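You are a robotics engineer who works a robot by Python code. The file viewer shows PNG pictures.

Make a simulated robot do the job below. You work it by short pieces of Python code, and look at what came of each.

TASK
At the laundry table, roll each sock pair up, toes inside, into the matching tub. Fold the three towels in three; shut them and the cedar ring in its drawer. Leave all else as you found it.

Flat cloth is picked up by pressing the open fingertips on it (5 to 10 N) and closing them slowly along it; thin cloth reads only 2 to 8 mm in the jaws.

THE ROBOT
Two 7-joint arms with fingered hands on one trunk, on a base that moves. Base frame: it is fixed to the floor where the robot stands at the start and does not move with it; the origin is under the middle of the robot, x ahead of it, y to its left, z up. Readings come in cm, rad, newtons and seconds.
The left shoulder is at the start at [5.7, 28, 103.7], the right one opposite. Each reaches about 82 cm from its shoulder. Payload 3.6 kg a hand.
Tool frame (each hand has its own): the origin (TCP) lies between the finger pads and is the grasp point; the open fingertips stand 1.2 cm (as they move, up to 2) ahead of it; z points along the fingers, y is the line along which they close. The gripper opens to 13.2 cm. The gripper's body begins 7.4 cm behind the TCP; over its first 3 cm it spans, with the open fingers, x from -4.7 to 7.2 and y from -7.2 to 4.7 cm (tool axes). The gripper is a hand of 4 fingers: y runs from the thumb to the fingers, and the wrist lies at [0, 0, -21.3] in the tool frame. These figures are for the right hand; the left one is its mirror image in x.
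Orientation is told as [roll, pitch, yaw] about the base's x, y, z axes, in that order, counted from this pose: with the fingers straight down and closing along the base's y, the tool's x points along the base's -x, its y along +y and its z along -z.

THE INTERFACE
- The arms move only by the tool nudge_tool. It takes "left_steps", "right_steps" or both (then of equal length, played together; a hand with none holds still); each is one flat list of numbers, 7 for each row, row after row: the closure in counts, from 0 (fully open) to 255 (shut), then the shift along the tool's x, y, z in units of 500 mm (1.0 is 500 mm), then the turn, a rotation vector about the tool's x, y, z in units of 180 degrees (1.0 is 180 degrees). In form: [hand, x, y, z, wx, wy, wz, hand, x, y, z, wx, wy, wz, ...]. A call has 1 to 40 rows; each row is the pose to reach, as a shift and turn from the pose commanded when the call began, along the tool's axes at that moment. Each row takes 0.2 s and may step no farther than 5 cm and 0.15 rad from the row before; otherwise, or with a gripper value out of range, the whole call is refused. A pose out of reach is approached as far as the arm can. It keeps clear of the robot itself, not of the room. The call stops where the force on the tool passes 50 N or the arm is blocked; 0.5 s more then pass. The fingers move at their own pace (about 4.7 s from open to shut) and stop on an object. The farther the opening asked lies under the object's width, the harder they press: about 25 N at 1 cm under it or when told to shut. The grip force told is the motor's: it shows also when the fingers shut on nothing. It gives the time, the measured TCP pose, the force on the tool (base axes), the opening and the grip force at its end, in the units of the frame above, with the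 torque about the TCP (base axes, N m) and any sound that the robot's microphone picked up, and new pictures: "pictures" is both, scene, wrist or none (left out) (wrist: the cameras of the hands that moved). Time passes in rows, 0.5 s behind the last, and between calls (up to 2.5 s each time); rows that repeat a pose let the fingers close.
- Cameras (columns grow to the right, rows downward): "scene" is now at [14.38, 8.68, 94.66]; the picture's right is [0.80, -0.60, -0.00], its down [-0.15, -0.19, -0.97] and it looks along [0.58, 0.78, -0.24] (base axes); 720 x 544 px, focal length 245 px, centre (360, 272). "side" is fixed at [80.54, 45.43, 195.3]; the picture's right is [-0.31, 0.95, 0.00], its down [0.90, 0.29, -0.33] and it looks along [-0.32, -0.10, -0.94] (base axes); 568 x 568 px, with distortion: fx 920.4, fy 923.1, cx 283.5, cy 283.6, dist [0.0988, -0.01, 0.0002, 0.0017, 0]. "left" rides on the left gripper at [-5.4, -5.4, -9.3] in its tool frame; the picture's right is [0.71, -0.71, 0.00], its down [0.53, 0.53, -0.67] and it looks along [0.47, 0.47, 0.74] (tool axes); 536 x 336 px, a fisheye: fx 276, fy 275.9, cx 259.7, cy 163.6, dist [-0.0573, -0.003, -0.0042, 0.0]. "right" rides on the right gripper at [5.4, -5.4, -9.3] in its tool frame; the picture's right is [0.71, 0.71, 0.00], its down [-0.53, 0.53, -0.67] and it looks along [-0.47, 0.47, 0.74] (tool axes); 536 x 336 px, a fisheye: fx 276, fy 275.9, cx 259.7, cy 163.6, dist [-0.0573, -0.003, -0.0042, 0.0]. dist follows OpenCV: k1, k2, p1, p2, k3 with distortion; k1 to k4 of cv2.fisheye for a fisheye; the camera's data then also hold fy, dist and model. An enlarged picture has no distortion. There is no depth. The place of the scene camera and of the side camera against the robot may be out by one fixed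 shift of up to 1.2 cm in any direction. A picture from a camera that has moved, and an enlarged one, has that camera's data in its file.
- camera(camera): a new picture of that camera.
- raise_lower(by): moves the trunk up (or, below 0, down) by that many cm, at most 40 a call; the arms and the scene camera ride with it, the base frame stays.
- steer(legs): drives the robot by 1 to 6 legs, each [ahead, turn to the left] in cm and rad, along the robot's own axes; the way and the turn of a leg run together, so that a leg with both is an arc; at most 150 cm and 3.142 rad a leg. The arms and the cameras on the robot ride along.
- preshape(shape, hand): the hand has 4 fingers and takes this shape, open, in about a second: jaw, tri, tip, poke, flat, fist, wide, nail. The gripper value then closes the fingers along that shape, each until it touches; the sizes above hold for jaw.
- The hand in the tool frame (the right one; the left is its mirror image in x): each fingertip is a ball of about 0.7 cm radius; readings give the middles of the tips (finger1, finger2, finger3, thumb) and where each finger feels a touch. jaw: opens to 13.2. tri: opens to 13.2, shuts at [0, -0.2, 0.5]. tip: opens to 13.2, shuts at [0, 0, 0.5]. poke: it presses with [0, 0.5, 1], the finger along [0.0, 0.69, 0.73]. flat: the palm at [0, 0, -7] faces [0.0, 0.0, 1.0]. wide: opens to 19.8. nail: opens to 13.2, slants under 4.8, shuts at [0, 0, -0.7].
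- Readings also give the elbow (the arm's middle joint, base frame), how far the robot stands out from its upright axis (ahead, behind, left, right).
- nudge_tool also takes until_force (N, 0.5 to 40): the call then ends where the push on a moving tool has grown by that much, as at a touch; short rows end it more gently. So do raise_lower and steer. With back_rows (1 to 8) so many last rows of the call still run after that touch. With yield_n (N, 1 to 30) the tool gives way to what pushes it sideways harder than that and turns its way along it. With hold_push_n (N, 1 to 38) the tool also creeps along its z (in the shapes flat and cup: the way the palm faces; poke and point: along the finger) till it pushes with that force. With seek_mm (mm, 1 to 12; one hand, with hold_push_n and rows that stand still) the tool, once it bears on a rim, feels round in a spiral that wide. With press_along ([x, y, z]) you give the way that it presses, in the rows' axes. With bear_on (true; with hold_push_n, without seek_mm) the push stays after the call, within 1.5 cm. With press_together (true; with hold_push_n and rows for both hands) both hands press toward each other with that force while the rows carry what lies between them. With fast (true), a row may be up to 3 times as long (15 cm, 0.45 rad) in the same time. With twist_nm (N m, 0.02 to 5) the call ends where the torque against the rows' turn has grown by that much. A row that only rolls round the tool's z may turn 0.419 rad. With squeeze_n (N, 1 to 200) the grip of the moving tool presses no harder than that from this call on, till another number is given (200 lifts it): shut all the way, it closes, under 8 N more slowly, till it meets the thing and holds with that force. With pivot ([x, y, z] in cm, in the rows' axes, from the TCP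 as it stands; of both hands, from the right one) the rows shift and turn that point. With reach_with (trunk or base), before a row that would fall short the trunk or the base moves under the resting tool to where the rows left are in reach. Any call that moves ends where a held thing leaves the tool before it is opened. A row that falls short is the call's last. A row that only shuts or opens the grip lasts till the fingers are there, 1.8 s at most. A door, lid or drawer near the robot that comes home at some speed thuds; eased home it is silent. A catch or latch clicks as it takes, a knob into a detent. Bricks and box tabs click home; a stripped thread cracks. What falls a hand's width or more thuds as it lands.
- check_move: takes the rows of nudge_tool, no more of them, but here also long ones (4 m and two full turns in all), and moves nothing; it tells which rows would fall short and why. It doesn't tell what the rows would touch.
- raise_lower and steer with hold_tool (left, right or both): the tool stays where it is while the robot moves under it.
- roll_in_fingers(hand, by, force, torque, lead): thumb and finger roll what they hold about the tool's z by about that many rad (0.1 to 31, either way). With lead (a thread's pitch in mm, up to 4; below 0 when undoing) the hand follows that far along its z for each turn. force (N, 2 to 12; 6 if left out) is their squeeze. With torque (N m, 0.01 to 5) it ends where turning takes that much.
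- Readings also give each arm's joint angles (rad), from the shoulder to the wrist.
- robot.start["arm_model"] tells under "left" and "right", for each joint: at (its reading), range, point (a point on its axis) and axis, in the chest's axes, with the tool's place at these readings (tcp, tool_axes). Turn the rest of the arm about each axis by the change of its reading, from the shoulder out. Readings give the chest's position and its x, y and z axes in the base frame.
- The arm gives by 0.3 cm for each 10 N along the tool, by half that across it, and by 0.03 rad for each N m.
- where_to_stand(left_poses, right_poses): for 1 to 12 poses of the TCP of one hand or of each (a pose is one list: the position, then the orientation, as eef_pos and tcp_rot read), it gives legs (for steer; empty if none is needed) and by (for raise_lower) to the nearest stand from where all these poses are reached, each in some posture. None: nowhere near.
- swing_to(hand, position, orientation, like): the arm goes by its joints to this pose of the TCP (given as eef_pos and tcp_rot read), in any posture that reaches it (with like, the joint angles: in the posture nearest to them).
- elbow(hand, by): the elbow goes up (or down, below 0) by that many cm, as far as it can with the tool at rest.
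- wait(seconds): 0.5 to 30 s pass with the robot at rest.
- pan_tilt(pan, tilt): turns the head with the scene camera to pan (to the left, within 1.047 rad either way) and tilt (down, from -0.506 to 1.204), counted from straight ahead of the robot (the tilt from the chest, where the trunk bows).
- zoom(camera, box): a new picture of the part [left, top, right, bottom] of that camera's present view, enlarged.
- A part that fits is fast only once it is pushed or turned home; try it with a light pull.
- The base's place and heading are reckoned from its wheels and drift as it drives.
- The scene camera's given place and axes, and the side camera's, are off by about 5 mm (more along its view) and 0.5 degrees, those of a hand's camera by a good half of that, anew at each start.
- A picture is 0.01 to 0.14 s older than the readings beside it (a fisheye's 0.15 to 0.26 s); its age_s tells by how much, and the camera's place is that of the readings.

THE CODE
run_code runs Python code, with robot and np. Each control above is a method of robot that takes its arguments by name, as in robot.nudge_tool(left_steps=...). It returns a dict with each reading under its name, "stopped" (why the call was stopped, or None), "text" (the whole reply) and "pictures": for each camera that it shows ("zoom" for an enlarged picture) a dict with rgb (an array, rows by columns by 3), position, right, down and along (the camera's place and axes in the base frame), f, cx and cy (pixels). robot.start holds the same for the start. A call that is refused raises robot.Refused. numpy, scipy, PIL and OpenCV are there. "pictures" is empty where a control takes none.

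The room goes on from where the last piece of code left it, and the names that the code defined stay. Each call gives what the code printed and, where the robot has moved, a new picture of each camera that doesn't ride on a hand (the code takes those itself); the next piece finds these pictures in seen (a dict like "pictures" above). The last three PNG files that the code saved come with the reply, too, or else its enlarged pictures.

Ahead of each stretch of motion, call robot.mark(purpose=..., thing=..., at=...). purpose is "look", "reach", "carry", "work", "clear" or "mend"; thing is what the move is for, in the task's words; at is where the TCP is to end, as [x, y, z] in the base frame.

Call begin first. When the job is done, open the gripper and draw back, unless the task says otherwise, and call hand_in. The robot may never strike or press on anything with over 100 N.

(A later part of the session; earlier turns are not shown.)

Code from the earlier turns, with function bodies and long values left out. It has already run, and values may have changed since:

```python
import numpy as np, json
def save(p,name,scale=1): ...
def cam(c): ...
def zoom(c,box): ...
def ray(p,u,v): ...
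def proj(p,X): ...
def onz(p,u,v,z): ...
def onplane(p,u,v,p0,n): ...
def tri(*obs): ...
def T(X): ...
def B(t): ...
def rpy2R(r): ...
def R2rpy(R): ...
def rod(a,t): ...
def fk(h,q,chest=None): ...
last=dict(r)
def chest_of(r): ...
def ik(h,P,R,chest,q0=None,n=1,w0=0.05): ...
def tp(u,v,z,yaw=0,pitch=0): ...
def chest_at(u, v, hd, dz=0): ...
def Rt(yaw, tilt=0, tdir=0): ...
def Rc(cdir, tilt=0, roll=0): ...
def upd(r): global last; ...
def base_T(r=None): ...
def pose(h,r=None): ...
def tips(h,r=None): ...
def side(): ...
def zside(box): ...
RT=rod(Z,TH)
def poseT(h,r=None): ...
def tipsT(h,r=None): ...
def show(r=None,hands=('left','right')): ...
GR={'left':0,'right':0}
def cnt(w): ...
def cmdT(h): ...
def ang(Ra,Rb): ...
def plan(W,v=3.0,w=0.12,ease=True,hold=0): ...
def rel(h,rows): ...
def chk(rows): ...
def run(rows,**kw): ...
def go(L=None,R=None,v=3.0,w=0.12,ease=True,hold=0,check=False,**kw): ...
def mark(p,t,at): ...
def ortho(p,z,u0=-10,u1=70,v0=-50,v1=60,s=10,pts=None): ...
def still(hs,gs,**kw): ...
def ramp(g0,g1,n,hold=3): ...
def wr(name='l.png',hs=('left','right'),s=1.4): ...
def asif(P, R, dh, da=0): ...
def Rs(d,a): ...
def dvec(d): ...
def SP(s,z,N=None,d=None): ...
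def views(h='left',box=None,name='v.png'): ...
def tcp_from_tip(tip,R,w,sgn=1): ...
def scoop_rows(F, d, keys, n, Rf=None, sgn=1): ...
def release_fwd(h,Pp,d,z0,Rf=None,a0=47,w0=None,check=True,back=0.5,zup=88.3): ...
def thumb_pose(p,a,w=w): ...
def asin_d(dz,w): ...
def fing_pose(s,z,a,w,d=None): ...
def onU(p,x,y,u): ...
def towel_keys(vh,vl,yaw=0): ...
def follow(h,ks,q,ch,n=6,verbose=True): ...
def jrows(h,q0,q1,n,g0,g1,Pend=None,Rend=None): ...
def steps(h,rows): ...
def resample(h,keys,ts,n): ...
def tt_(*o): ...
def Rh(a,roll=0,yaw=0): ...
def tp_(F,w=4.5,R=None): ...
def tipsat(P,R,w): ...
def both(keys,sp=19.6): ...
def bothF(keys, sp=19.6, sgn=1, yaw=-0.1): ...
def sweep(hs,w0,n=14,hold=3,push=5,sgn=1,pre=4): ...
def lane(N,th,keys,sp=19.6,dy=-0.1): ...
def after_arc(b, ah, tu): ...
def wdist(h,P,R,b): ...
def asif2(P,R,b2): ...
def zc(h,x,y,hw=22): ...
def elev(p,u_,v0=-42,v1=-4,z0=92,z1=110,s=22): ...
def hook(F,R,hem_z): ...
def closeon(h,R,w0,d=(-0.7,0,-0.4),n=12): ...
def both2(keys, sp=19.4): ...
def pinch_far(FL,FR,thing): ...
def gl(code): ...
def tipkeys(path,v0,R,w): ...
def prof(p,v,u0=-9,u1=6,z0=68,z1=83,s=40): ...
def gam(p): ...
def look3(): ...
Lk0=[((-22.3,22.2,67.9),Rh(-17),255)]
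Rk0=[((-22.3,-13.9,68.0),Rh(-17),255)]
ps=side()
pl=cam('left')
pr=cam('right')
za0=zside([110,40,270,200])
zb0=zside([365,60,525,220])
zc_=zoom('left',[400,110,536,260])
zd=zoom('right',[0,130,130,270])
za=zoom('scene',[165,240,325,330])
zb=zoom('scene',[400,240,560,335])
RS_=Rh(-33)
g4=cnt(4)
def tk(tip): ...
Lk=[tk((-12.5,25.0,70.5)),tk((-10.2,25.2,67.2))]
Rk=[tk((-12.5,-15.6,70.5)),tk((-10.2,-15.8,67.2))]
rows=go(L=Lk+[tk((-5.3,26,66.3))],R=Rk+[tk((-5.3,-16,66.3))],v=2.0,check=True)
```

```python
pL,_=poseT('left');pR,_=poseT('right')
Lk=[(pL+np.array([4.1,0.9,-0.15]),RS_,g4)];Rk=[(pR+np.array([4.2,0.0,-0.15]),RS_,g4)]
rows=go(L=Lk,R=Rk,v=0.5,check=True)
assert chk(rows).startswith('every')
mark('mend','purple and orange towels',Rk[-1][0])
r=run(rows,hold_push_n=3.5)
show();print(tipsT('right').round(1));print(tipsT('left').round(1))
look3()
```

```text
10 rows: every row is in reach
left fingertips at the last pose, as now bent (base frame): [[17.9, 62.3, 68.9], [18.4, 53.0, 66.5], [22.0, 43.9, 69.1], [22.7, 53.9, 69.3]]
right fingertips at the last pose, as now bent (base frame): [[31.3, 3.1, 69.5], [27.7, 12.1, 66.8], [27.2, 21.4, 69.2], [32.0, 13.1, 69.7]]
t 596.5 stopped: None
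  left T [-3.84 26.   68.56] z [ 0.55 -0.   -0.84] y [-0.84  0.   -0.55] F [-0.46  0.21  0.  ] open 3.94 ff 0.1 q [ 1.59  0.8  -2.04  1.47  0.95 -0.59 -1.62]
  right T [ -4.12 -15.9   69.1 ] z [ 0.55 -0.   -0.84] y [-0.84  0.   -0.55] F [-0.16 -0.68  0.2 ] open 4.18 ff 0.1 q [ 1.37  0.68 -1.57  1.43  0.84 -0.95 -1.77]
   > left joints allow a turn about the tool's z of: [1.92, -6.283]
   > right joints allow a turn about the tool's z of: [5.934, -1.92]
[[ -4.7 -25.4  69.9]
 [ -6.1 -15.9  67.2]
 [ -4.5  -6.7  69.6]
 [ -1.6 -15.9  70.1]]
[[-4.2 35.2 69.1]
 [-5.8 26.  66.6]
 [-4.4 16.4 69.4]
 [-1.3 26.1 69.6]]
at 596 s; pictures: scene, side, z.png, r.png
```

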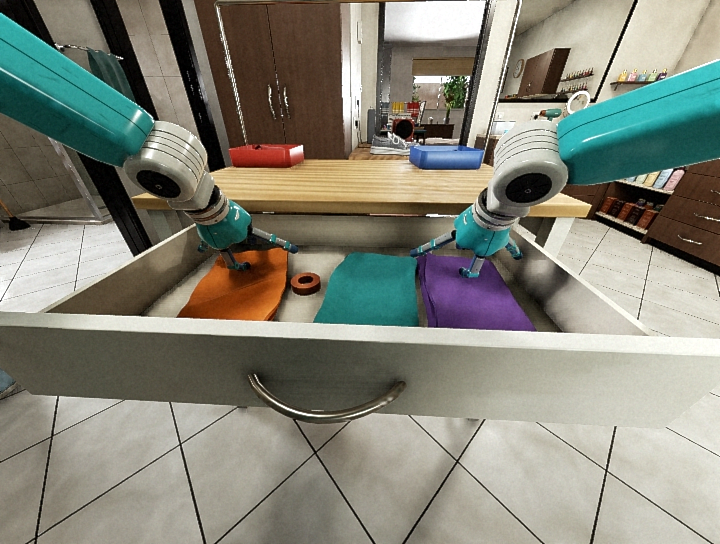

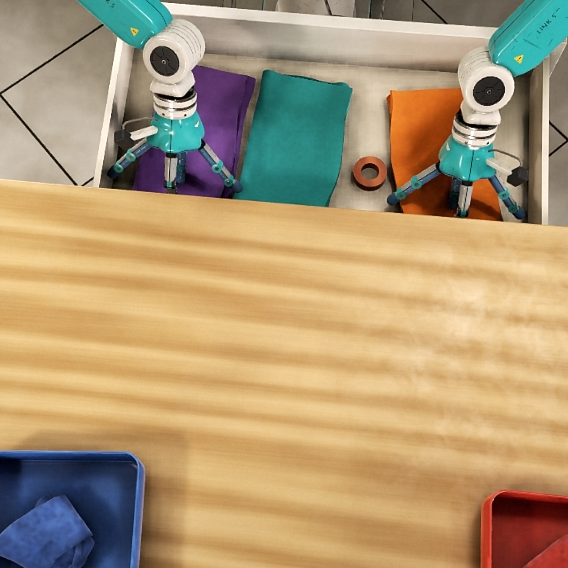

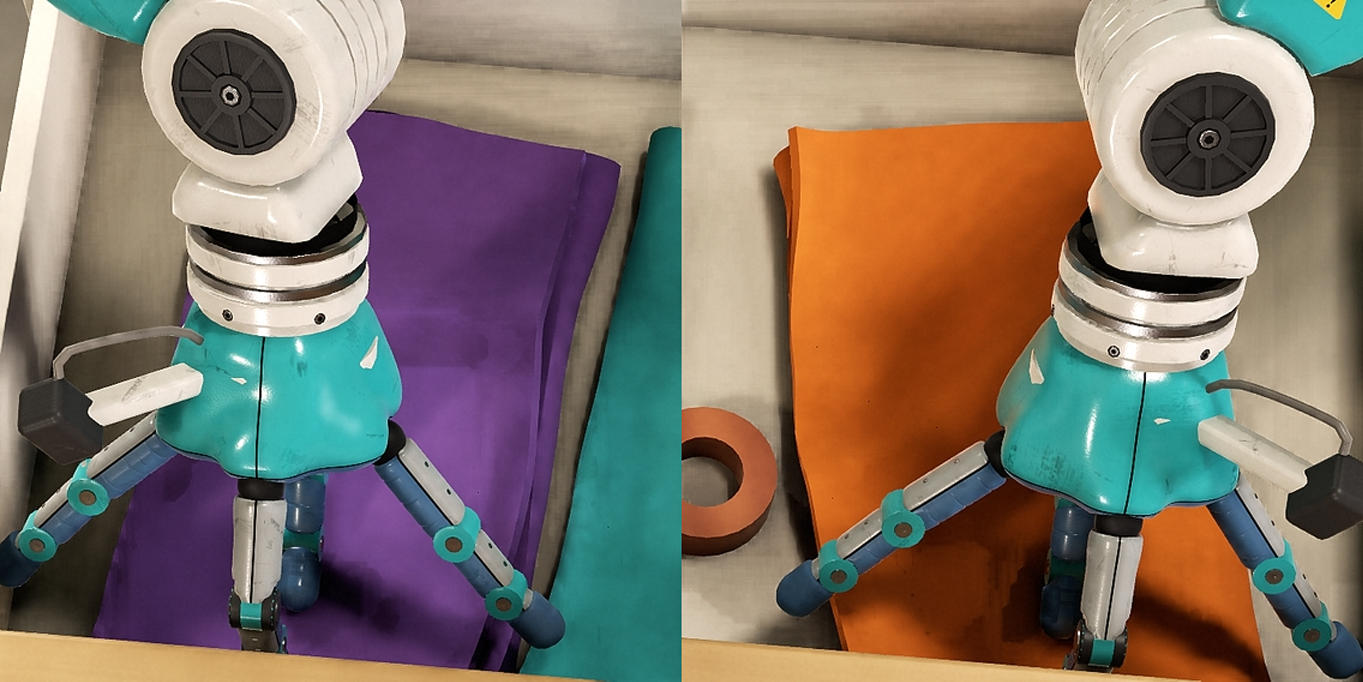

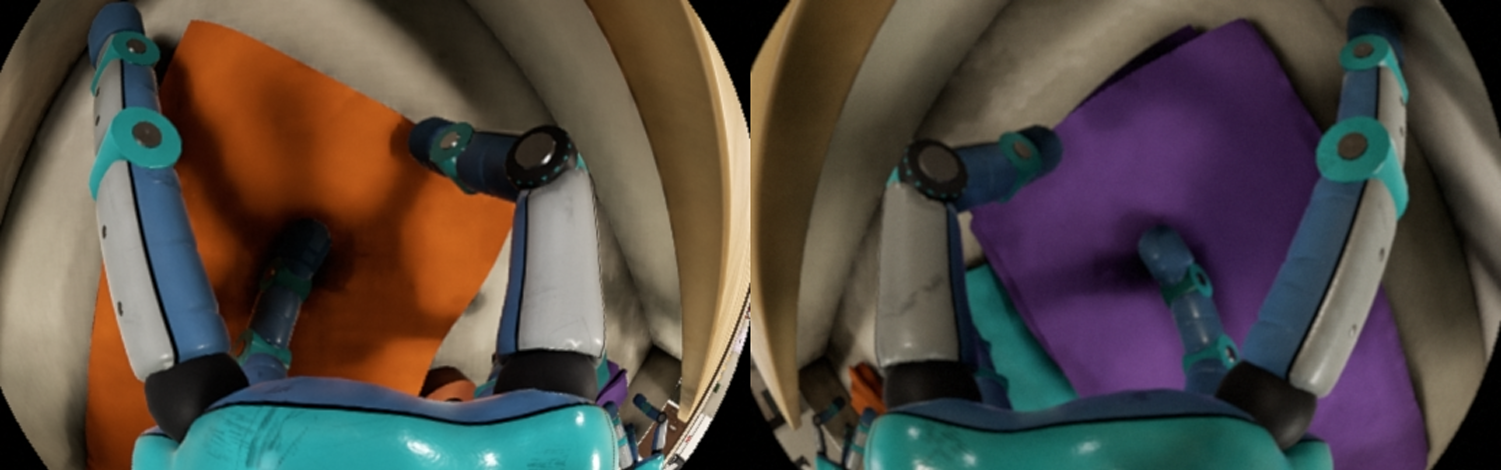

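```python
pc=cam('scene')
print('handle ends',onU(pc,250,376,-31.5).round(1),onU(pc,403,385,-31.5).round(1))
pL,_=poseT('left');pR,_=poseT('right')
Lk=[(pL+np.array([-0.3,0,2.2]),RS_,g4),((-12,27,79),Rh(-36),cnt(5)),((-27,36,88),Rh(-42),cnt(9))]
Rk=[(pR+np.array([-0.3,0,2.2]),RS_,g4),((-12,-15.8,79),Rh(-36),cnt(3)),((-30,-15,82),Rh(-42),cnt(1.5))]
Rk2=[((-37,-13,78),Rh(-50),255),((-36,-11.5,69.5),Rh(-55),255),((-20,-11,68.5),Rh(-64),255),((0.9,-11,68),Rh(-70),255)]
print(chk(plan({'right':Rk+Rk2},3.0)))
rows=go(L=Lk,R=Rk,v=3.0,check=True)
assert chk(rows).startswith('every')
mark('clear','purple and orange towels',Rk[-1][0])
r=run(rows)
show()
ps=side();save(ortho(ps,66.3,-34,2,-32,42,14),'o.png',1)
save(zoom('scene',[160,215,560,345]),'z.png',1.8)
save(np.hstack([cam('left')['rgb'],cam('right')['rgb']]),'r.png',1.4)
```

```text
handle ends [-31.5  14.9  67.3] [-31.5  -2.3  67.2]
right hand would fall short: row 11, 12, 13, 14, 15, 16, 17, 18, 19, 20, 21, 22, 23, 24, 25, 26, 27 (row 11: joint 4 at its end (1 is at the shoulder); short by 2.6 cm and 0.017 rad; another posture of the arm reaches the last pose; with reach_with the robot looks for a place from which the rows are in reach)
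right fingertips at the last pose, as now bent (base frame): [[34.4, 8.9, 68.3], [32.7, 18.3, 65.2], [30.5, 27.2, 68.1], [34.5, 18.7, 70.2]]
13 rows: left hand would fall short: row 12, 13 (row 12: joint 4 at its end (1 is at the shoulder); short by 2.7 cm and 0.017 rad; the last pose is in reach with the trunk moved by 5.0 cm; with reach_with the robot looks for a place from which the rows are in reach)
right hand would fall short: row 12, 13 (row 12: joint 4 at its end (1 is at the shoulder); short by 2.4 cm and 0.017 rad; the last pose is in reach with the trunk moved by 5.0 cm; with reach_with the robot looks for a place from which the rows are in reach)
left fingertips at the last pose, as now bent (base frame): [[-7.1, 66.6, 88.4], [-6.2, 57.4, 85.7], [-3.0, 48.3, 88.6], [-2.4, 58.3, 89.3]]
right fingertips at the last pose, as now bent (base frame): [[5.5, -2.0, 82.7], [2.3, 7.1, 79.7], [1.5, 16.4, 82.4], [6.2, 8.0, 83.3]]
Traceback (most recent call last):
  File "code212", line 9, in <module>
    assert chk(rows).startswith('every')
           ~~~~~~~~~~~~~~~~~~~~^^^^^^^^^
AssertionError
at 596 s; pictures: scene, side
```

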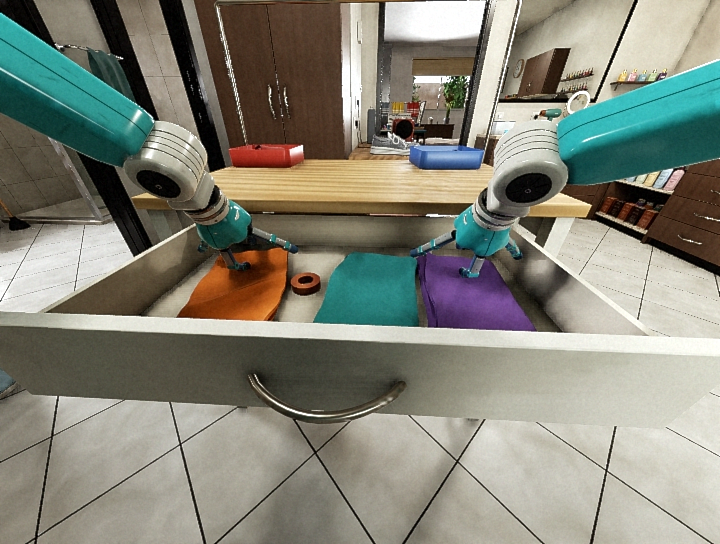

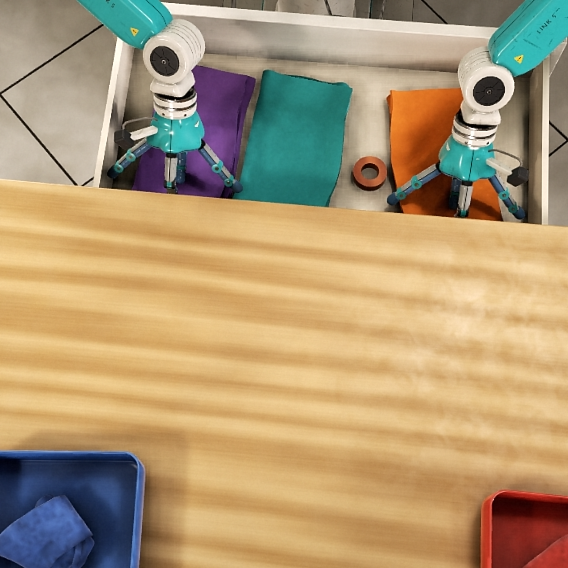

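```python
Lk=[(pL+np.array([-0.3,0,2.2]),RS_,g4),((-11,28,78),Rh(-30),cnt(6)),((-21,38,86),Rh(-24),cnt(9))]
Rk=[(pR+np.array([-0.3,0,2.2]),RS_,g4),((-12,-14.5,77.5),Rh(-26),cnt(3)),((-27,-10,79),Rh(-10),cnt(1.3))]
print(chk(plan({'left':Lk,'right':Rk},3.0))[:300])
for vv in (-8,-9,-10):
  for zz in (67,68):
    Rk2=[((-38.3,vv,77.5),Rh(0),255),((-38.6,vv-0.5,71),Rh(-10),255),((-36.6,vv-1.5,zz+0.3),Rh(-36),255),((-34.3,vv-2,zz),Rh(-55),255),((-18,vv-2,zz),Rh(-64),255),((0.9,vv-2,zz),Rh(-70),255)]
    print(vv,zz,chk(plan({'right':Rk+Rk2},3.0))[:260].replace('\n',' '))
print(last['text'][:1500])
```

```text
every row is in reach
left fingertips at the last pose, as now bent (base frame): [[-1.5, 70.0, 86.5], [-1.4, 60.6, 84.3], [2.6, 51.6, 86.7], [3.3, 61.7, 86.6]]
right fingertips at the last pose, as now bent (base frame): [[7.8, 3.7, 79.9], [3.2, 12.5, 77.9], [3.6, 22.0, 79.5], [8.3, 13.6, 78.9]]
-8 67 every row is in reach right fingertips at the last pose, as now bent (base frame): [[34.2, 9.8, 67.3], [32.5, 19.3, 64.2], [30.3, 28.2, 67.1], [34.3, 19.7, 69.2]]
-8 68 every row is in reach right fingertips at the last pose, as now bent (base frame): [[34.2, 9.8, 68.3], [32.5, 19.3, 65.2], [30.3, 28.2, 68.1], [34.3, 19.7, 70.2]]
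-9 67 every row is in reach right fingertips at the last pose, as now bent (base frame): [[34.4, 8.9, 67.3], [32.7, 18.3, 64.2], [30.5, 27.2, 67.1], [34.5, 18.7, 69.2]]
-9 68 every row is in reach right fingertips at the last pose, as now bent (base frame): [[34.4, 8.9, 68.3], [32.7, 18.3, 65.2], [30.5, 27.2, 68.1], [34.5, 18.7, 70.2]]
-10 67 every row is in reach right fingertips at the last pose, as now bent (base frame): [[34.7, 7.9, 67.3], [33.0, 17.3, 64.3], [30.7, 26.3, 67.2], [34.7, 17.8, 69.2]]
-10 68 every row is in reach right fingertips at the last pose, as now bent (base frame): [[34.7, 7.9, 68.3], [33.0, 17.3, 65.2], [30.7, 26.3, 68.1], [34.7, 17.8, 70.2]]
clock: 596.5
left_eef_pos: [20.19, 53.36, 68.56]
left_tcp_rot: [-0.578, 0.003, 1.796]
left_wrist_force: [-0.5, 0.1, 0.0]
left_torque: [-0.07, -0.07, -0.04]
left_opening: 3.94
left_finger_force: 0.1
left_shape: tip
left_fingertips: [[-9.2, 0.02, -0.68], [0.02, 2.72, 0.59], [9.61, 0.03, -0.94], [-0.07, -2.69, 0.47]]
left_joint angles: [1.595, 0.803, -2.044, 1.466, 0.949, -0.593, -1.616]
left_elbow: [-10.2, 61.51, 105.7]
right_eef_pos: [29.38, 12.48, 69.1]
right_tcp_rot: [-0.578, 0.0, 1.796]
right_wrist_force: [0.0, -0.7, 0.2]
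right_torque: [0.06, 0.03, 0.02]
right_opening: 4.18
right_finger_force: 0.1
right_shape: tip
right_fingertips: [[9.52, 0.0, -1.0], [0.04, 2.72, 0.47], [-9.16, 0.09, -0.6], [-0.02, -2.63, 0.49]]
right_joint angles: [1.367, 0.682, -1.573, 1.433, 0.843, -0.955, -1.768]
right_elbow: [7.72, -14.61, 98.81]
left joints allow a turn about the tool's z of: [1.92, -6.283]
right joints allow a turn about the tool's z of: [5.934, -1.92]
trunk travel left (down, up): [-31.0, 36.6]
robot x, y, heading: [-35.19, 14.5, 0.231]
stands out: [66.0, 26.0, 48.0, 46.0]
chest position: [-33.07, 15.03, 103.26]
chest axes: [[0.9698, 0.227, -0.0891], [-0.2279, 0.9737, 0.0001], [0.0868, 0.0202, 0.996]]
head pan, tilt: [0.061, 0.548]
at 596 s; pictures: scene, side
```

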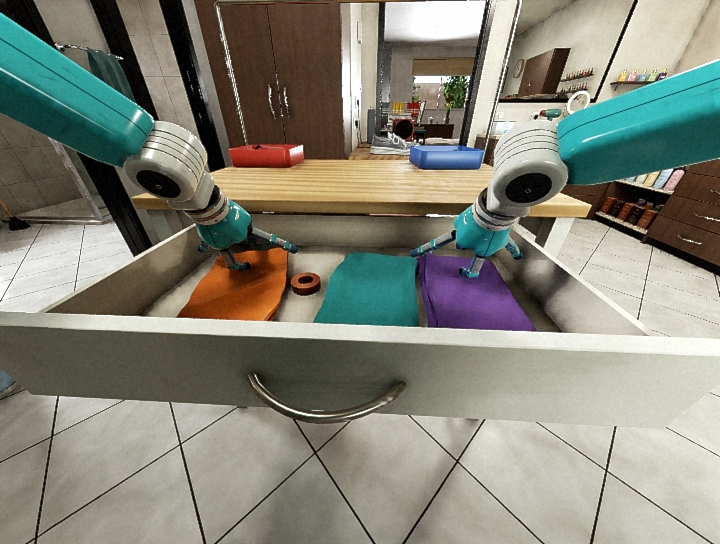

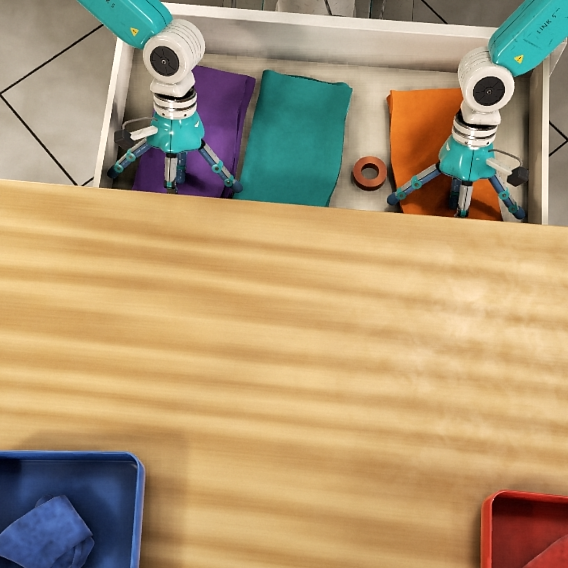

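```python
rows=go(L=Lk,R=Rk,v=3.0,check=True)
assert chk(rows).startswith('every')
mark('clear','purple and orange towels',Rk[-1][0])
r=run(rows)
show()
za=zside([110,40,340,270]);zb=zside([310,50,540,280])
save(np.hstack([za['rgb'][:430],zb['rgb'][:430]]),'z2.png',1.3)
save(zoom('scene',[160,215,560,345])['rgb'][130:420],'z.png',2)
save(np.hstack([cam('left')['rgb'],cam('right')['rgb']]),'r.png',1.4)
```

```text
11 rows: every row is in reach
left fingertips at the last pose, as now bent (base frame): [[-1.5, 70.0, 86.5], [-1.4, 60.6, 84.3], [2.6, 51.6, 86.7], [3.3, 61.7, 86.6]]
right fingertips at the last pose, as now bent (base frame): [[7.8, 3.7, 79.9], [3.2, 12.5, 77.9], [3.6, 22.0, 79.5], [8.3, 13.6, 78.9]]
t 599.2 stopped: None
  left T [-20.98  37.86  85.93] z [ 0.41  0.   -0.91] y [-0.91 -0.   -0.41] F [ 0.58  0.28 -1.  ] open 8.66 ff 0.0 q [ 2.05  1.62 -2.12  2.21  1.35 -0.9  -2.1 ]
  right T [-27.01 -10.01  78.9 ] z [ 0.18  0.   -0.98] y [-0.98 -0.   -0.18] F [ 0.3  -0.48  0.3 ] open 1.47 ff 0.3 q [ 1.55  0.78 -1.45  2.13  1.32 -1.4  -1.45]
   > left joints allow a turn about the tool's z of: [0.873, -5.061]
   > right joints allow a turn about the tool's z of: [4.712, -1.571]
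at 599 s; pictures: scene, side, z2.png, z.png, r.png
```

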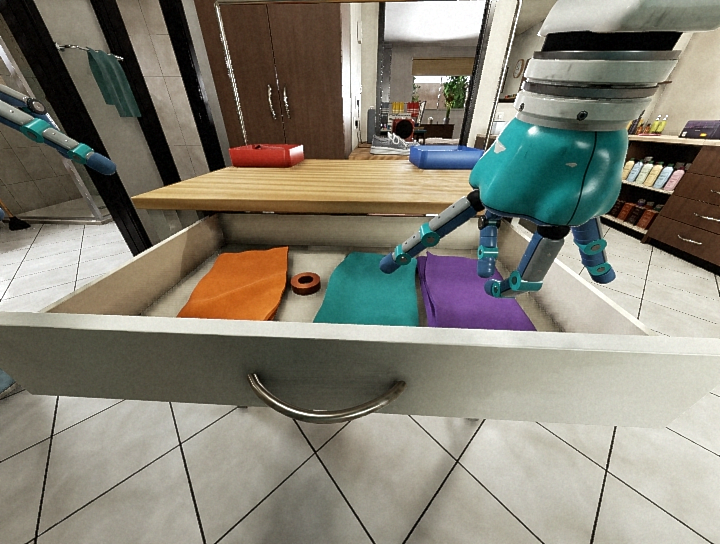

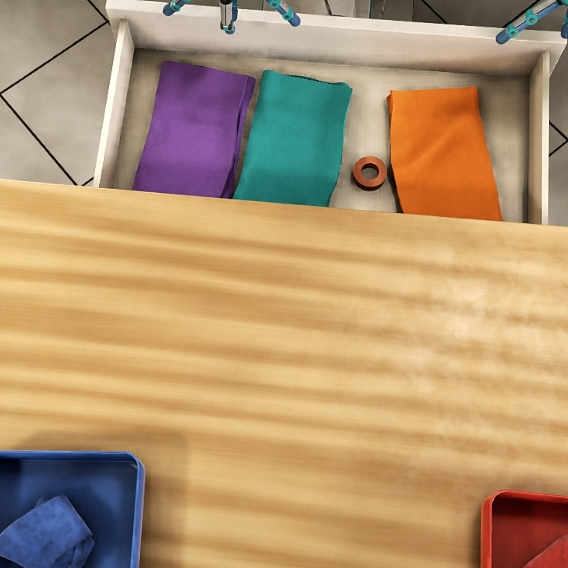

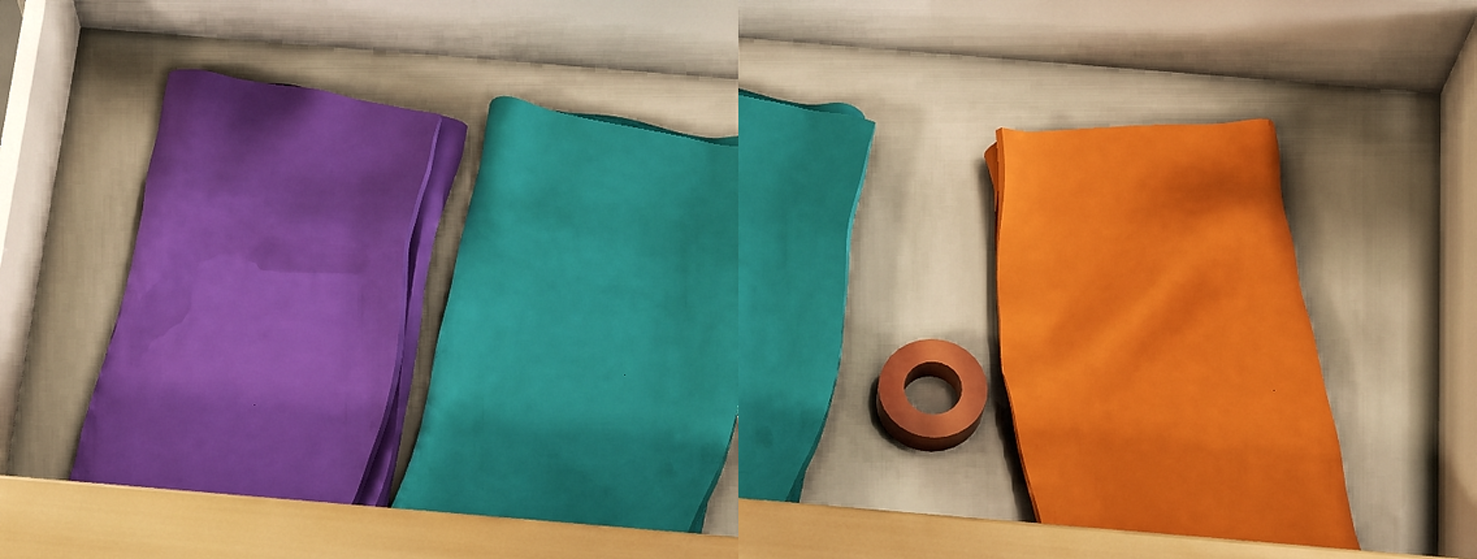

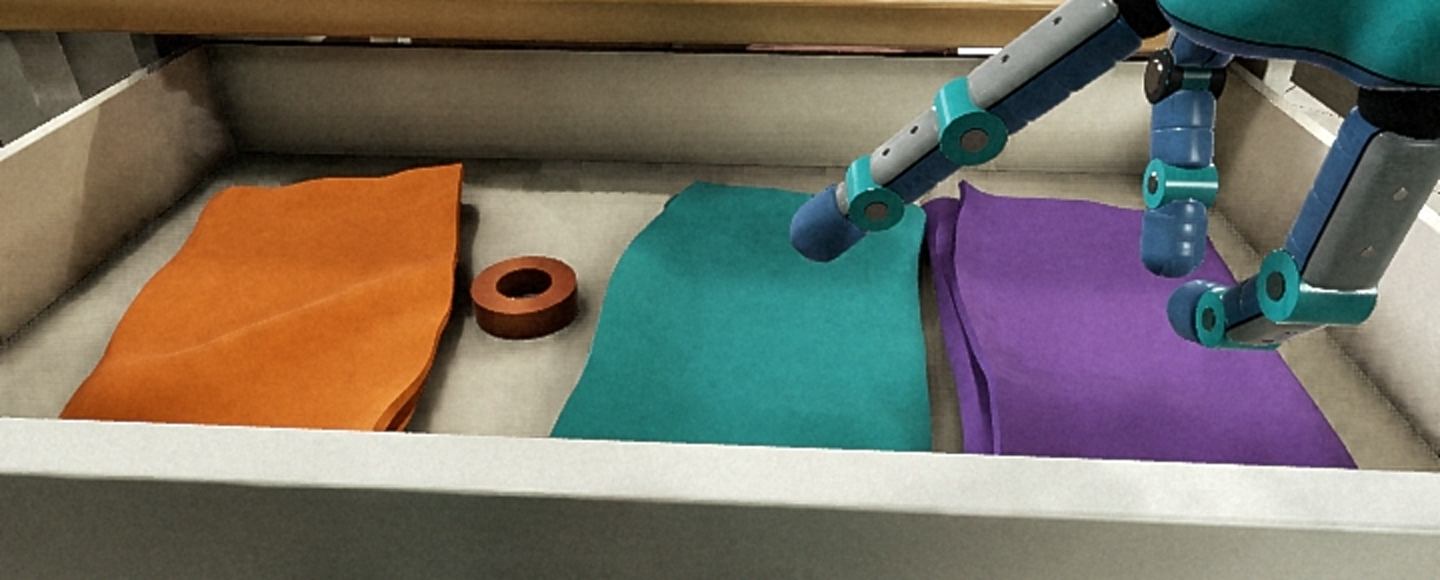

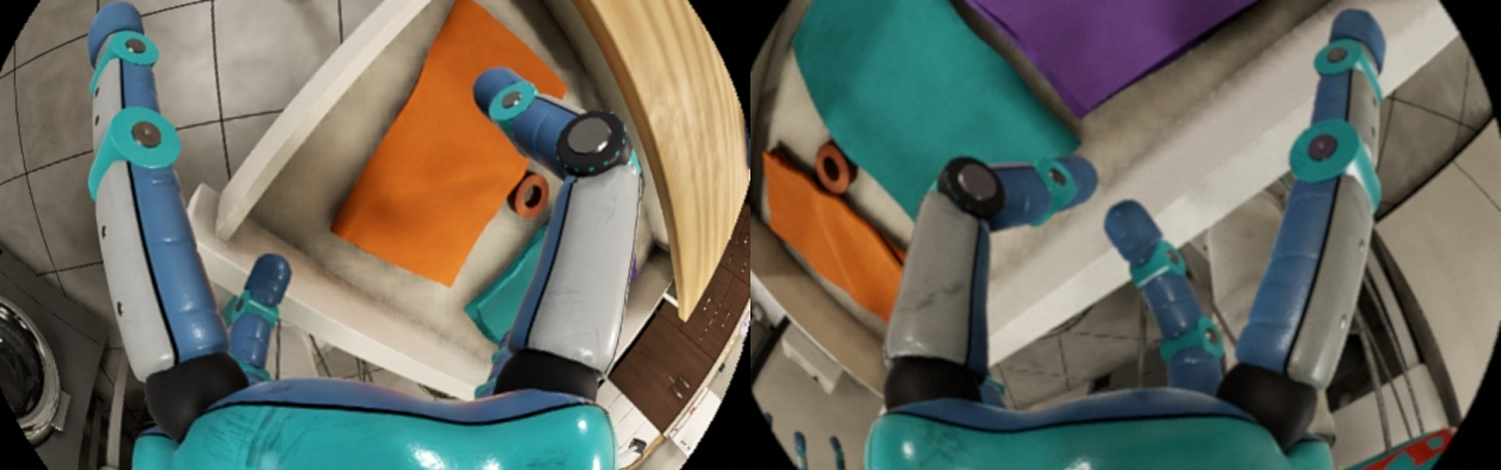

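```python
zc_=zoom('left',[215,110,345,230]);zd=zoom('right',[200,0,380,110])
save(np.hstack([gam(zc_),gam(zd)]),'z3.png',1.3)
pl=cam('left');zb=zside([375,70,515,210])
save(zb,'z2.png',1.3)
ze=zoom('right',[0,80,130,240]);save(ze,'z.png',1.3)
print('orange near L',tt_((zb,421,70),(pl,333/1.4,232/1.4)))
```

```text
orange near L (array([-26.1,  29.2,  66.9]), array([0.19, 0.19]))
at 599 s; pictures: z3.png, z2.png, z.png
```

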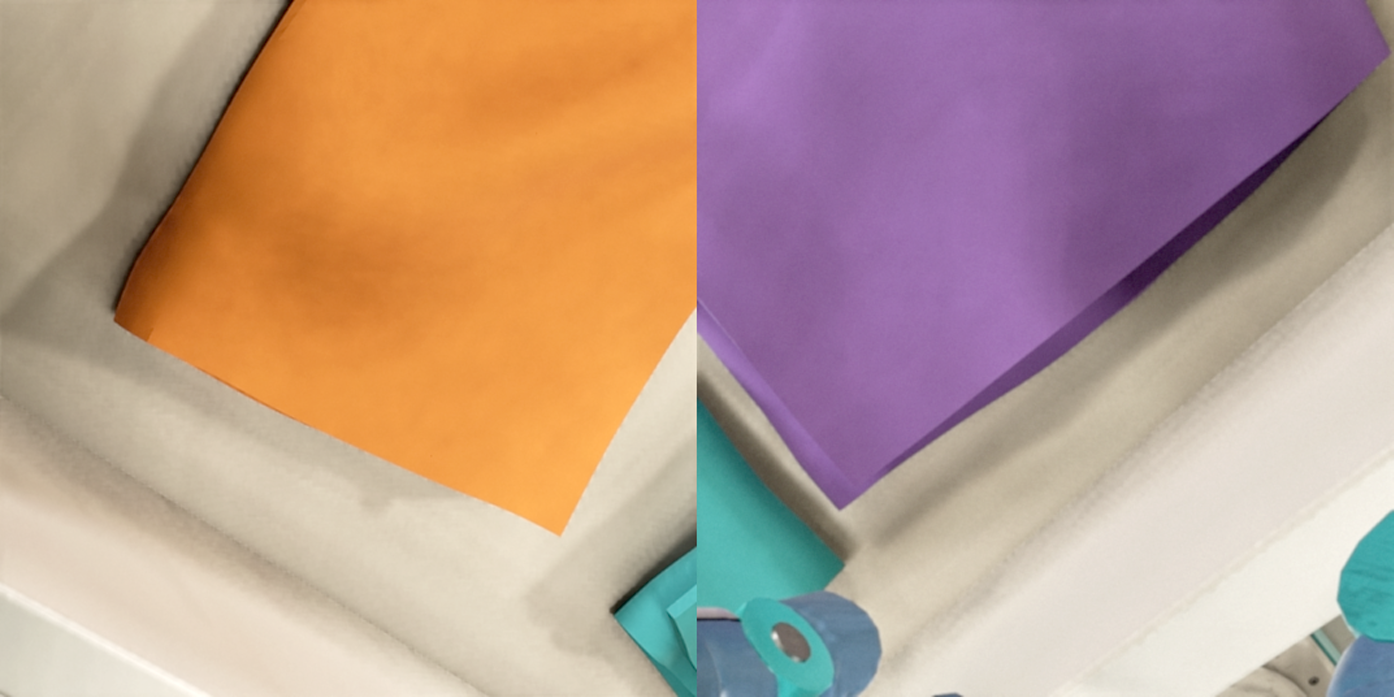

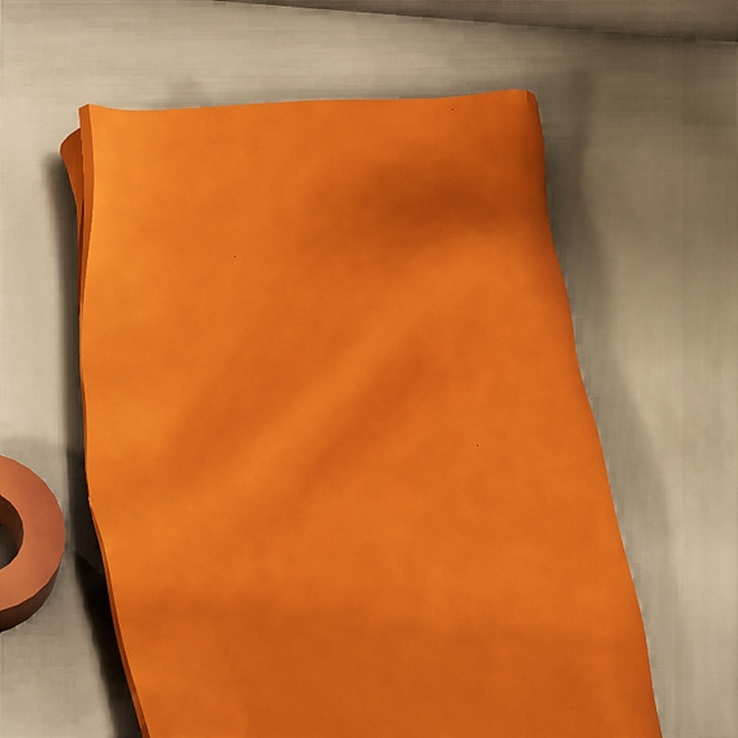

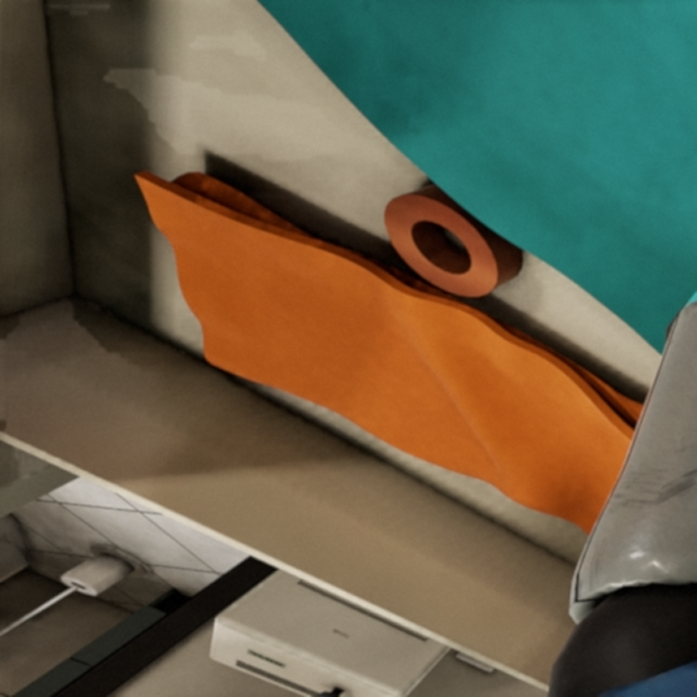

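```python
vv=-10;zz=67.8
Rk2=[((-38.3,vv,77.7),Rh(0),255),((-38.6,vv-0.5,71),Rh(-10),255),((-36.6,vv-1.5,zz+0.3),Rh(-36),255),((-34.6,vv-2,zz),Rh(-55),255)]
Rk3=[((-32.2,vv-2,zz),Rh(-57),255),((-18,vv-2,zz),Rh(-64),255),((-5.5,vv-2,zz),Rh(-70),255),((-2.6,vv-2,zz),Rh(-70),255)]
print(chk(plan({'right':Rk2+Rk3},3.0))[:200])
rows=go(R=Rk2,v=2.6,check=True)
assert chk(rows).startswith('every')
mark('reach','drawer',Rk2[-1][0])
r=run(rows,squeeze_n=15)
show(hands=('right',));print(tipsT('right').round(1))
save(cam('right'),'r.png',2)
```

```text
every row is in reach
right fingertips at the last pose, as now bent (base frame): [[31.5, 7.5, 68.0], [30.0, 16.6, 66.9], [27.0, 25.7, 68.1], [30.7, 16.8, 68.7]]
15 rows: every row is in reach
right fingertips at the last pose, as now bent (base frame): [[0.4, 0.3, 68.2], [-1.4, 9.3, 67.0], [-4.1, 18.5, 68.3], [-0.3, 9.6, 68.5]]
t 602.7 stopped: None
  right T [-34.59 -12.04  67.84] z [ 0.82  0.   -0.58] y [-0.58 -0.   -0.82] F [-0.23 -0.56 -0.3 ] open 0.0 ff 2.8 q [ 1.36  0.29 -2.2   2.31  0.17 -2.01 -0.56]
   > right joints allow a turn about the tool's z of: [3.491, -1.222]
[[-34.7 -20.6  68.1]
 [-34.4 -12.   67.2]
 [-34.8  -3.2  68. ]
 [-33.9 -12.1  68.1]]
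at 603 s; pictures: scene, side, r.png
```

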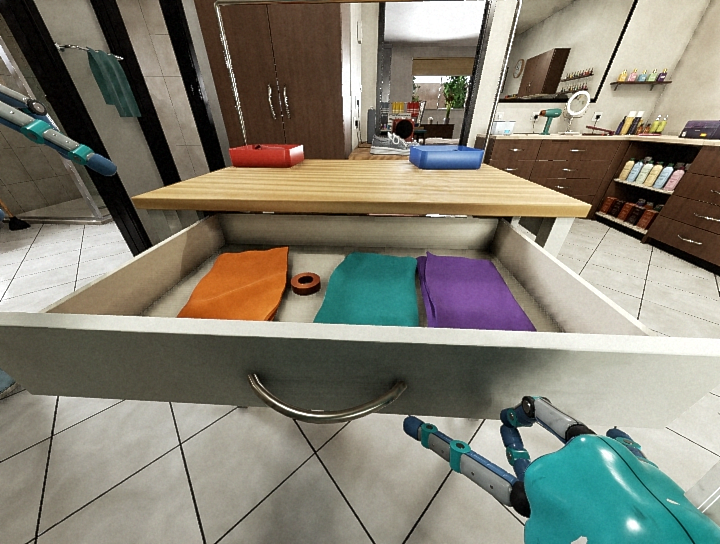

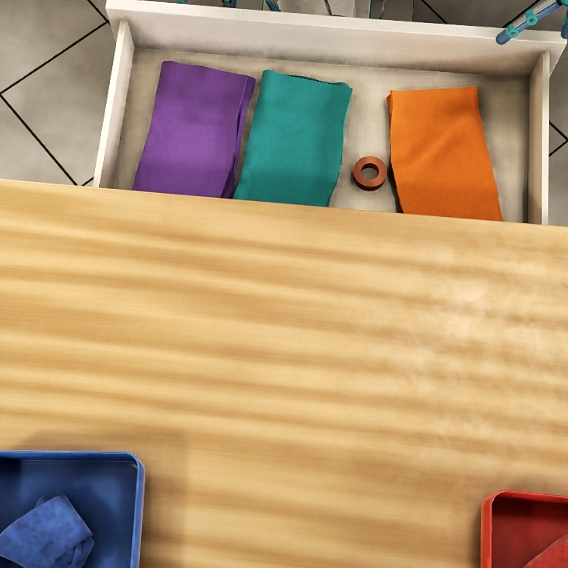

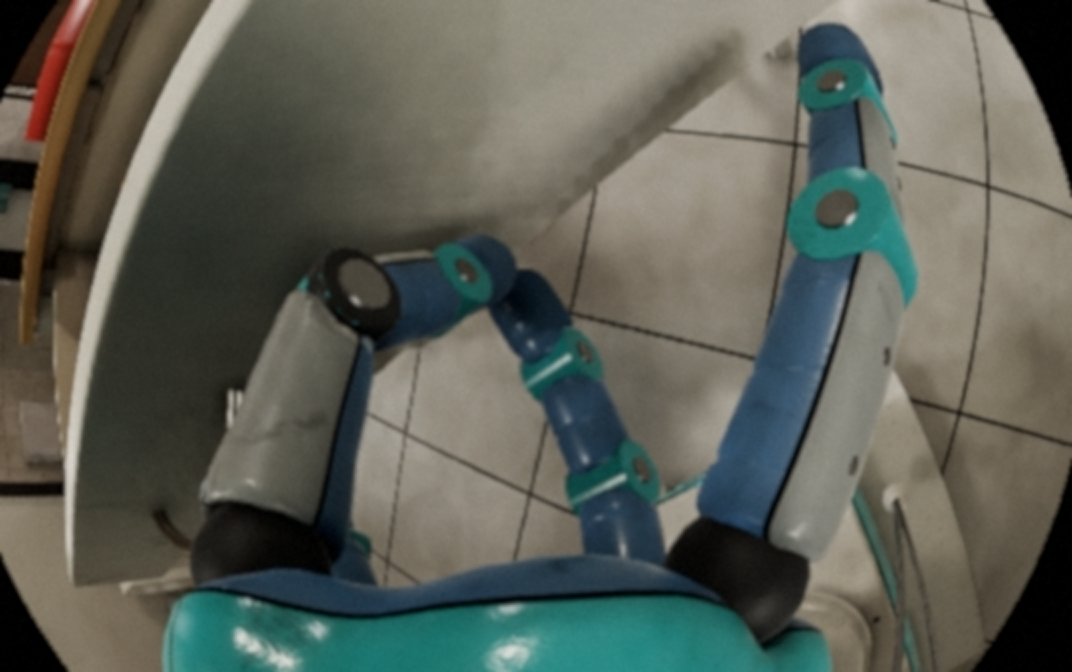

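```python
zz=68.4
keys=[(np.array((-32.2,-12,zz)),Rh(-57),255),(np.array((-18,-12,zz)),Rh(-65),255),(np.array((-5.5,-12,zz)),Rh(-72),255),(np.array((-2.6,-12,zz)),Rh(-72),255)]
rows={'right':resample('right',keys,[3.5,12,19.5,23],24)}
print(chk(rows)[:100],np.round([x[0][0] for x in rows['right']],1))
assert chk(rows).startswith('every')
mark('work','drawer',(0.9,-12,zz))
r=run(rows)
show(hands=('right',))
F=RT.T@np.array(r['right_wrist_force'])
if not r['stopped'] and abs(F[0])<15:
    rows=plan({'right':[((2.2,-12,zz),Rh(-72),255)]},v=0.3,ease=False)
    assert chk(rows).startswith('every')
    r=run(rows,until_force=11)
    show(hands=('right',));print(tipsT('right').round(1))
save(cam('right'),'r.png',2)
save(zoom('scene',[120,180,600,320])['rgb'][120:420],'z.png',2)
```

```text
every row is in reach
right fingertips at the last pose, as now bent (base frame): [[31.7, 8.2, 68.5 [-34.4 -33.8 -33.1 -32.2 -31.1 -29.7 -28.1 -26.4 -24.5 -22.6 -20.7 -18.9 -17.1 -15.4 -13.5 -11.6  -9.8  -8.2  -6.7  -5.5  -4.5  -3.6  -2.9  -2.6]
t 607.9 stopped: None
  right T [ -2.98 -11.88  68.33] z [ 0.95  0.01 -0.32] y [-0.32 -0.   -0.95] F [-5.91  1.06 -0.2 ] open 0.06 ff 10.6 q [ 1.5   0.38 -2.19  1.4   0.04 -1.19 -0.67]
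   > right joints allow a turn about the tool's z of: [5.411, -2.618]
t 611.7 stopped: stopped in row 17 (right hand): the force on the tool changed by as much as was asked; the commanded pose now lies on the row's line, as far along as the tool got
  right T [  1.13 -12.09  68.39] z [ 0.95 -0.   -0.31] y [-0.31 -0.   -0.95] F [-4.66 -1.07  0.7 ] open 0.0 ff 15.5 q [ 1.46  0.35 -2.13  1.2   0.03 -1.04 -0.73]
   > right joints allow a turn about the tool's z of: [5.236, -2.618]
   > heard: click
   > stopped in row 17 (right hand): the force on the tool changed by as much as was asked; the commanded pose now lies on the row's line, as far along as the tool got
[[  1.5 -19.7  68.3]
 [  1.4 -12.1  67.8]
 [  1.5  -4.5  68.2]
 [  1.4 -12.   68.5]]
at 612 s; pictures: scene, side, r.png, z.png
```

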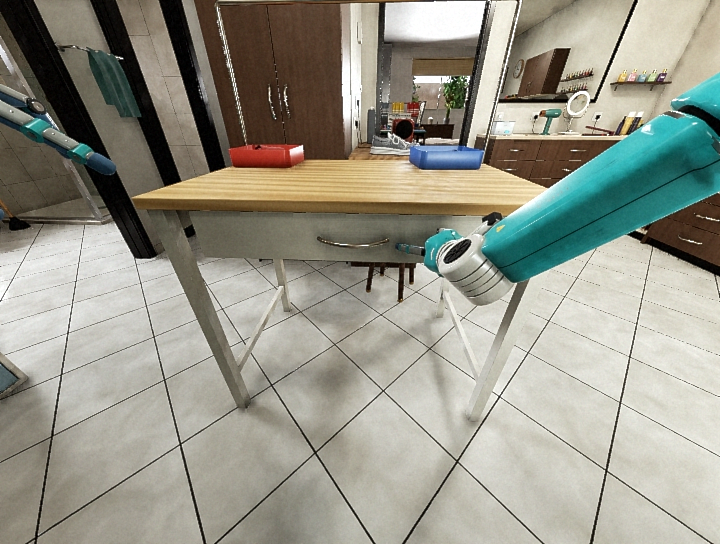

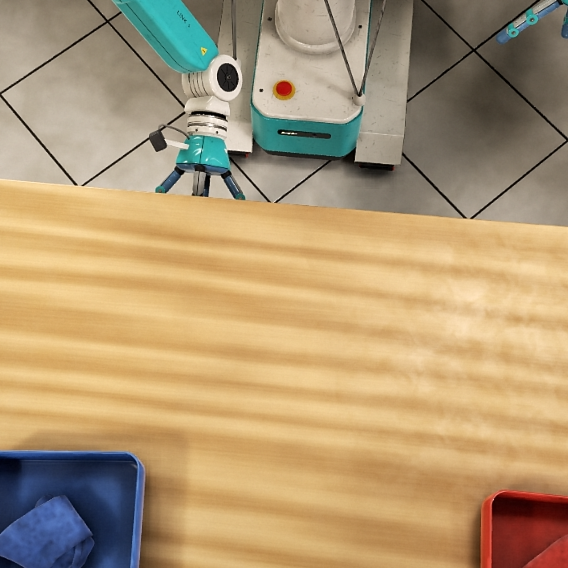

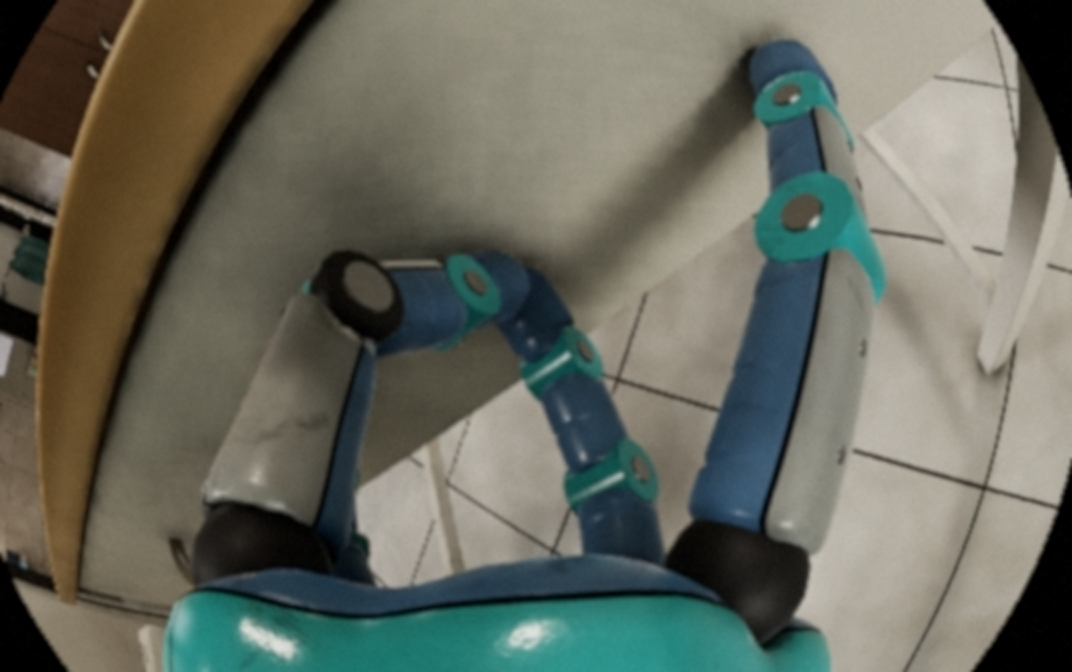

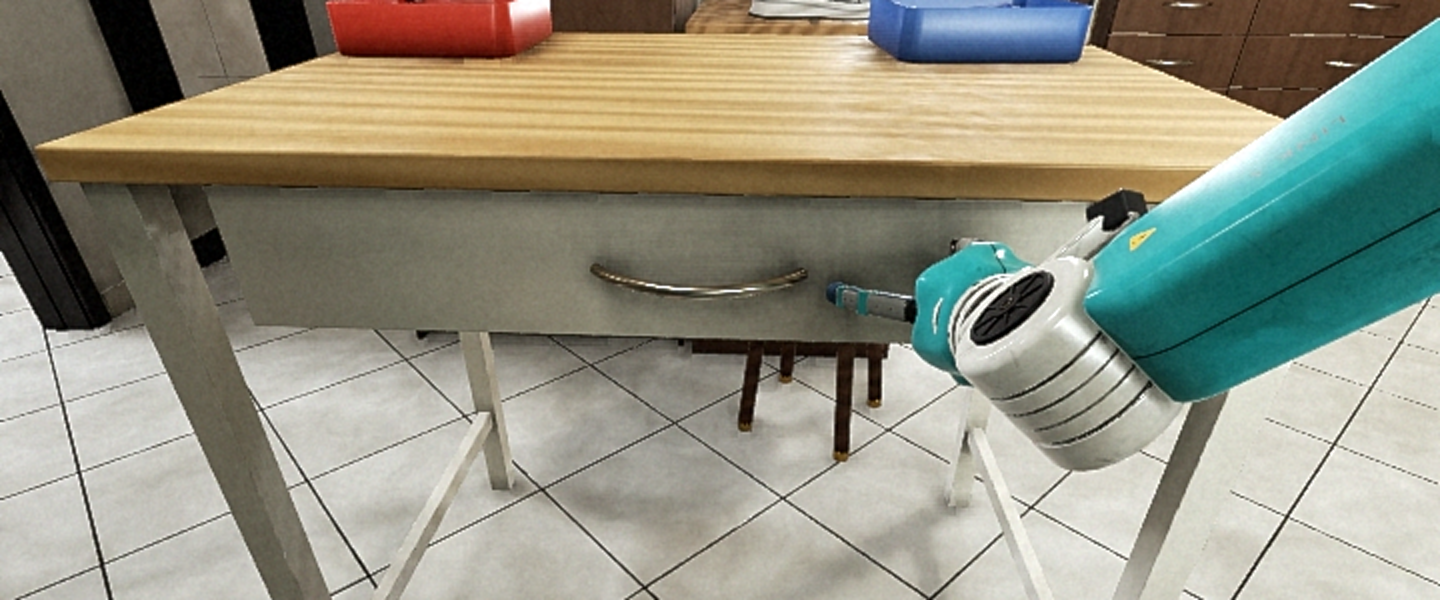

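```python
pL,RL=cmdT('left')
Rk=[((-5,-12.5,68.8),Rh(-70),cnt(3)),((-20,-22,78),Rh(-48),0)]
Lk=[(pL,RL,GR['left']),(pL,RL,0)]
rows=go(L=Lk,R=Rk,v=2.5,check=True)
assert chk(rows).startswith('every')
mark('clear','drawer',Rk[-1][0])
r=run(rows)
show()
za=zside([0,420,170,568]);zb=zside([440,450,568,568])
save(np.hstack([za['rgb'],zb['rgb']]),'z2.png',1.1)
save(zoom('scene',[120,130,600,290])['rgb'][120:420],'z.png',2)
save(np.hstack([cam('left')['rgb'],cam('right')['rgb']]),'r.png',1.4)
```

```text
25 rows: every row is in reach
left fingertips at the last pose, as now bent (base frame): [[-1.5, 70.0, 86.5], [-3.5, 60.0, 83.4], [2.6, 51.6, 86.8], [5.5, 62.2, 87.6]]
right fingertips at the last pose, as now bent (base frame): [[17.1, -4.3, 77.7], [15.2, 3.0, 77.3], [13.7, 10.5, 77.7], [15.4, 3.1, 77.9]]
t 617.1 stopped: None
  left T [-20.98  37.89  85.99] z [ 0.41  0.   -0.91] y [-0.91 -0.   -0.41] F [ 0.41  0.42 -1.1 ] open 13.09 ff 0.1 q [ 2.05  1.62 -2.12  2.21  1.35 -0.9  -2.1 ]
  right T [-20.18 -21.88  77.87] z [ 0.75 -0.   -0.66] y [-0.66  0.   -0.75] F [ 0.08 -0.53 -0.2 ] open 13.2 ff 0.0 q [ 1.81  0.97 -2.2   2.38  0.29 -1.25 -0.85]
   > left joints allow a turn about the tool's z of: [0.873, -5.061]
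   > right joints allow a turn about the tool's z of: [6.109, -2.443]
at 617 s; pictures: scene, side, z2.png, z.png, r.png
```

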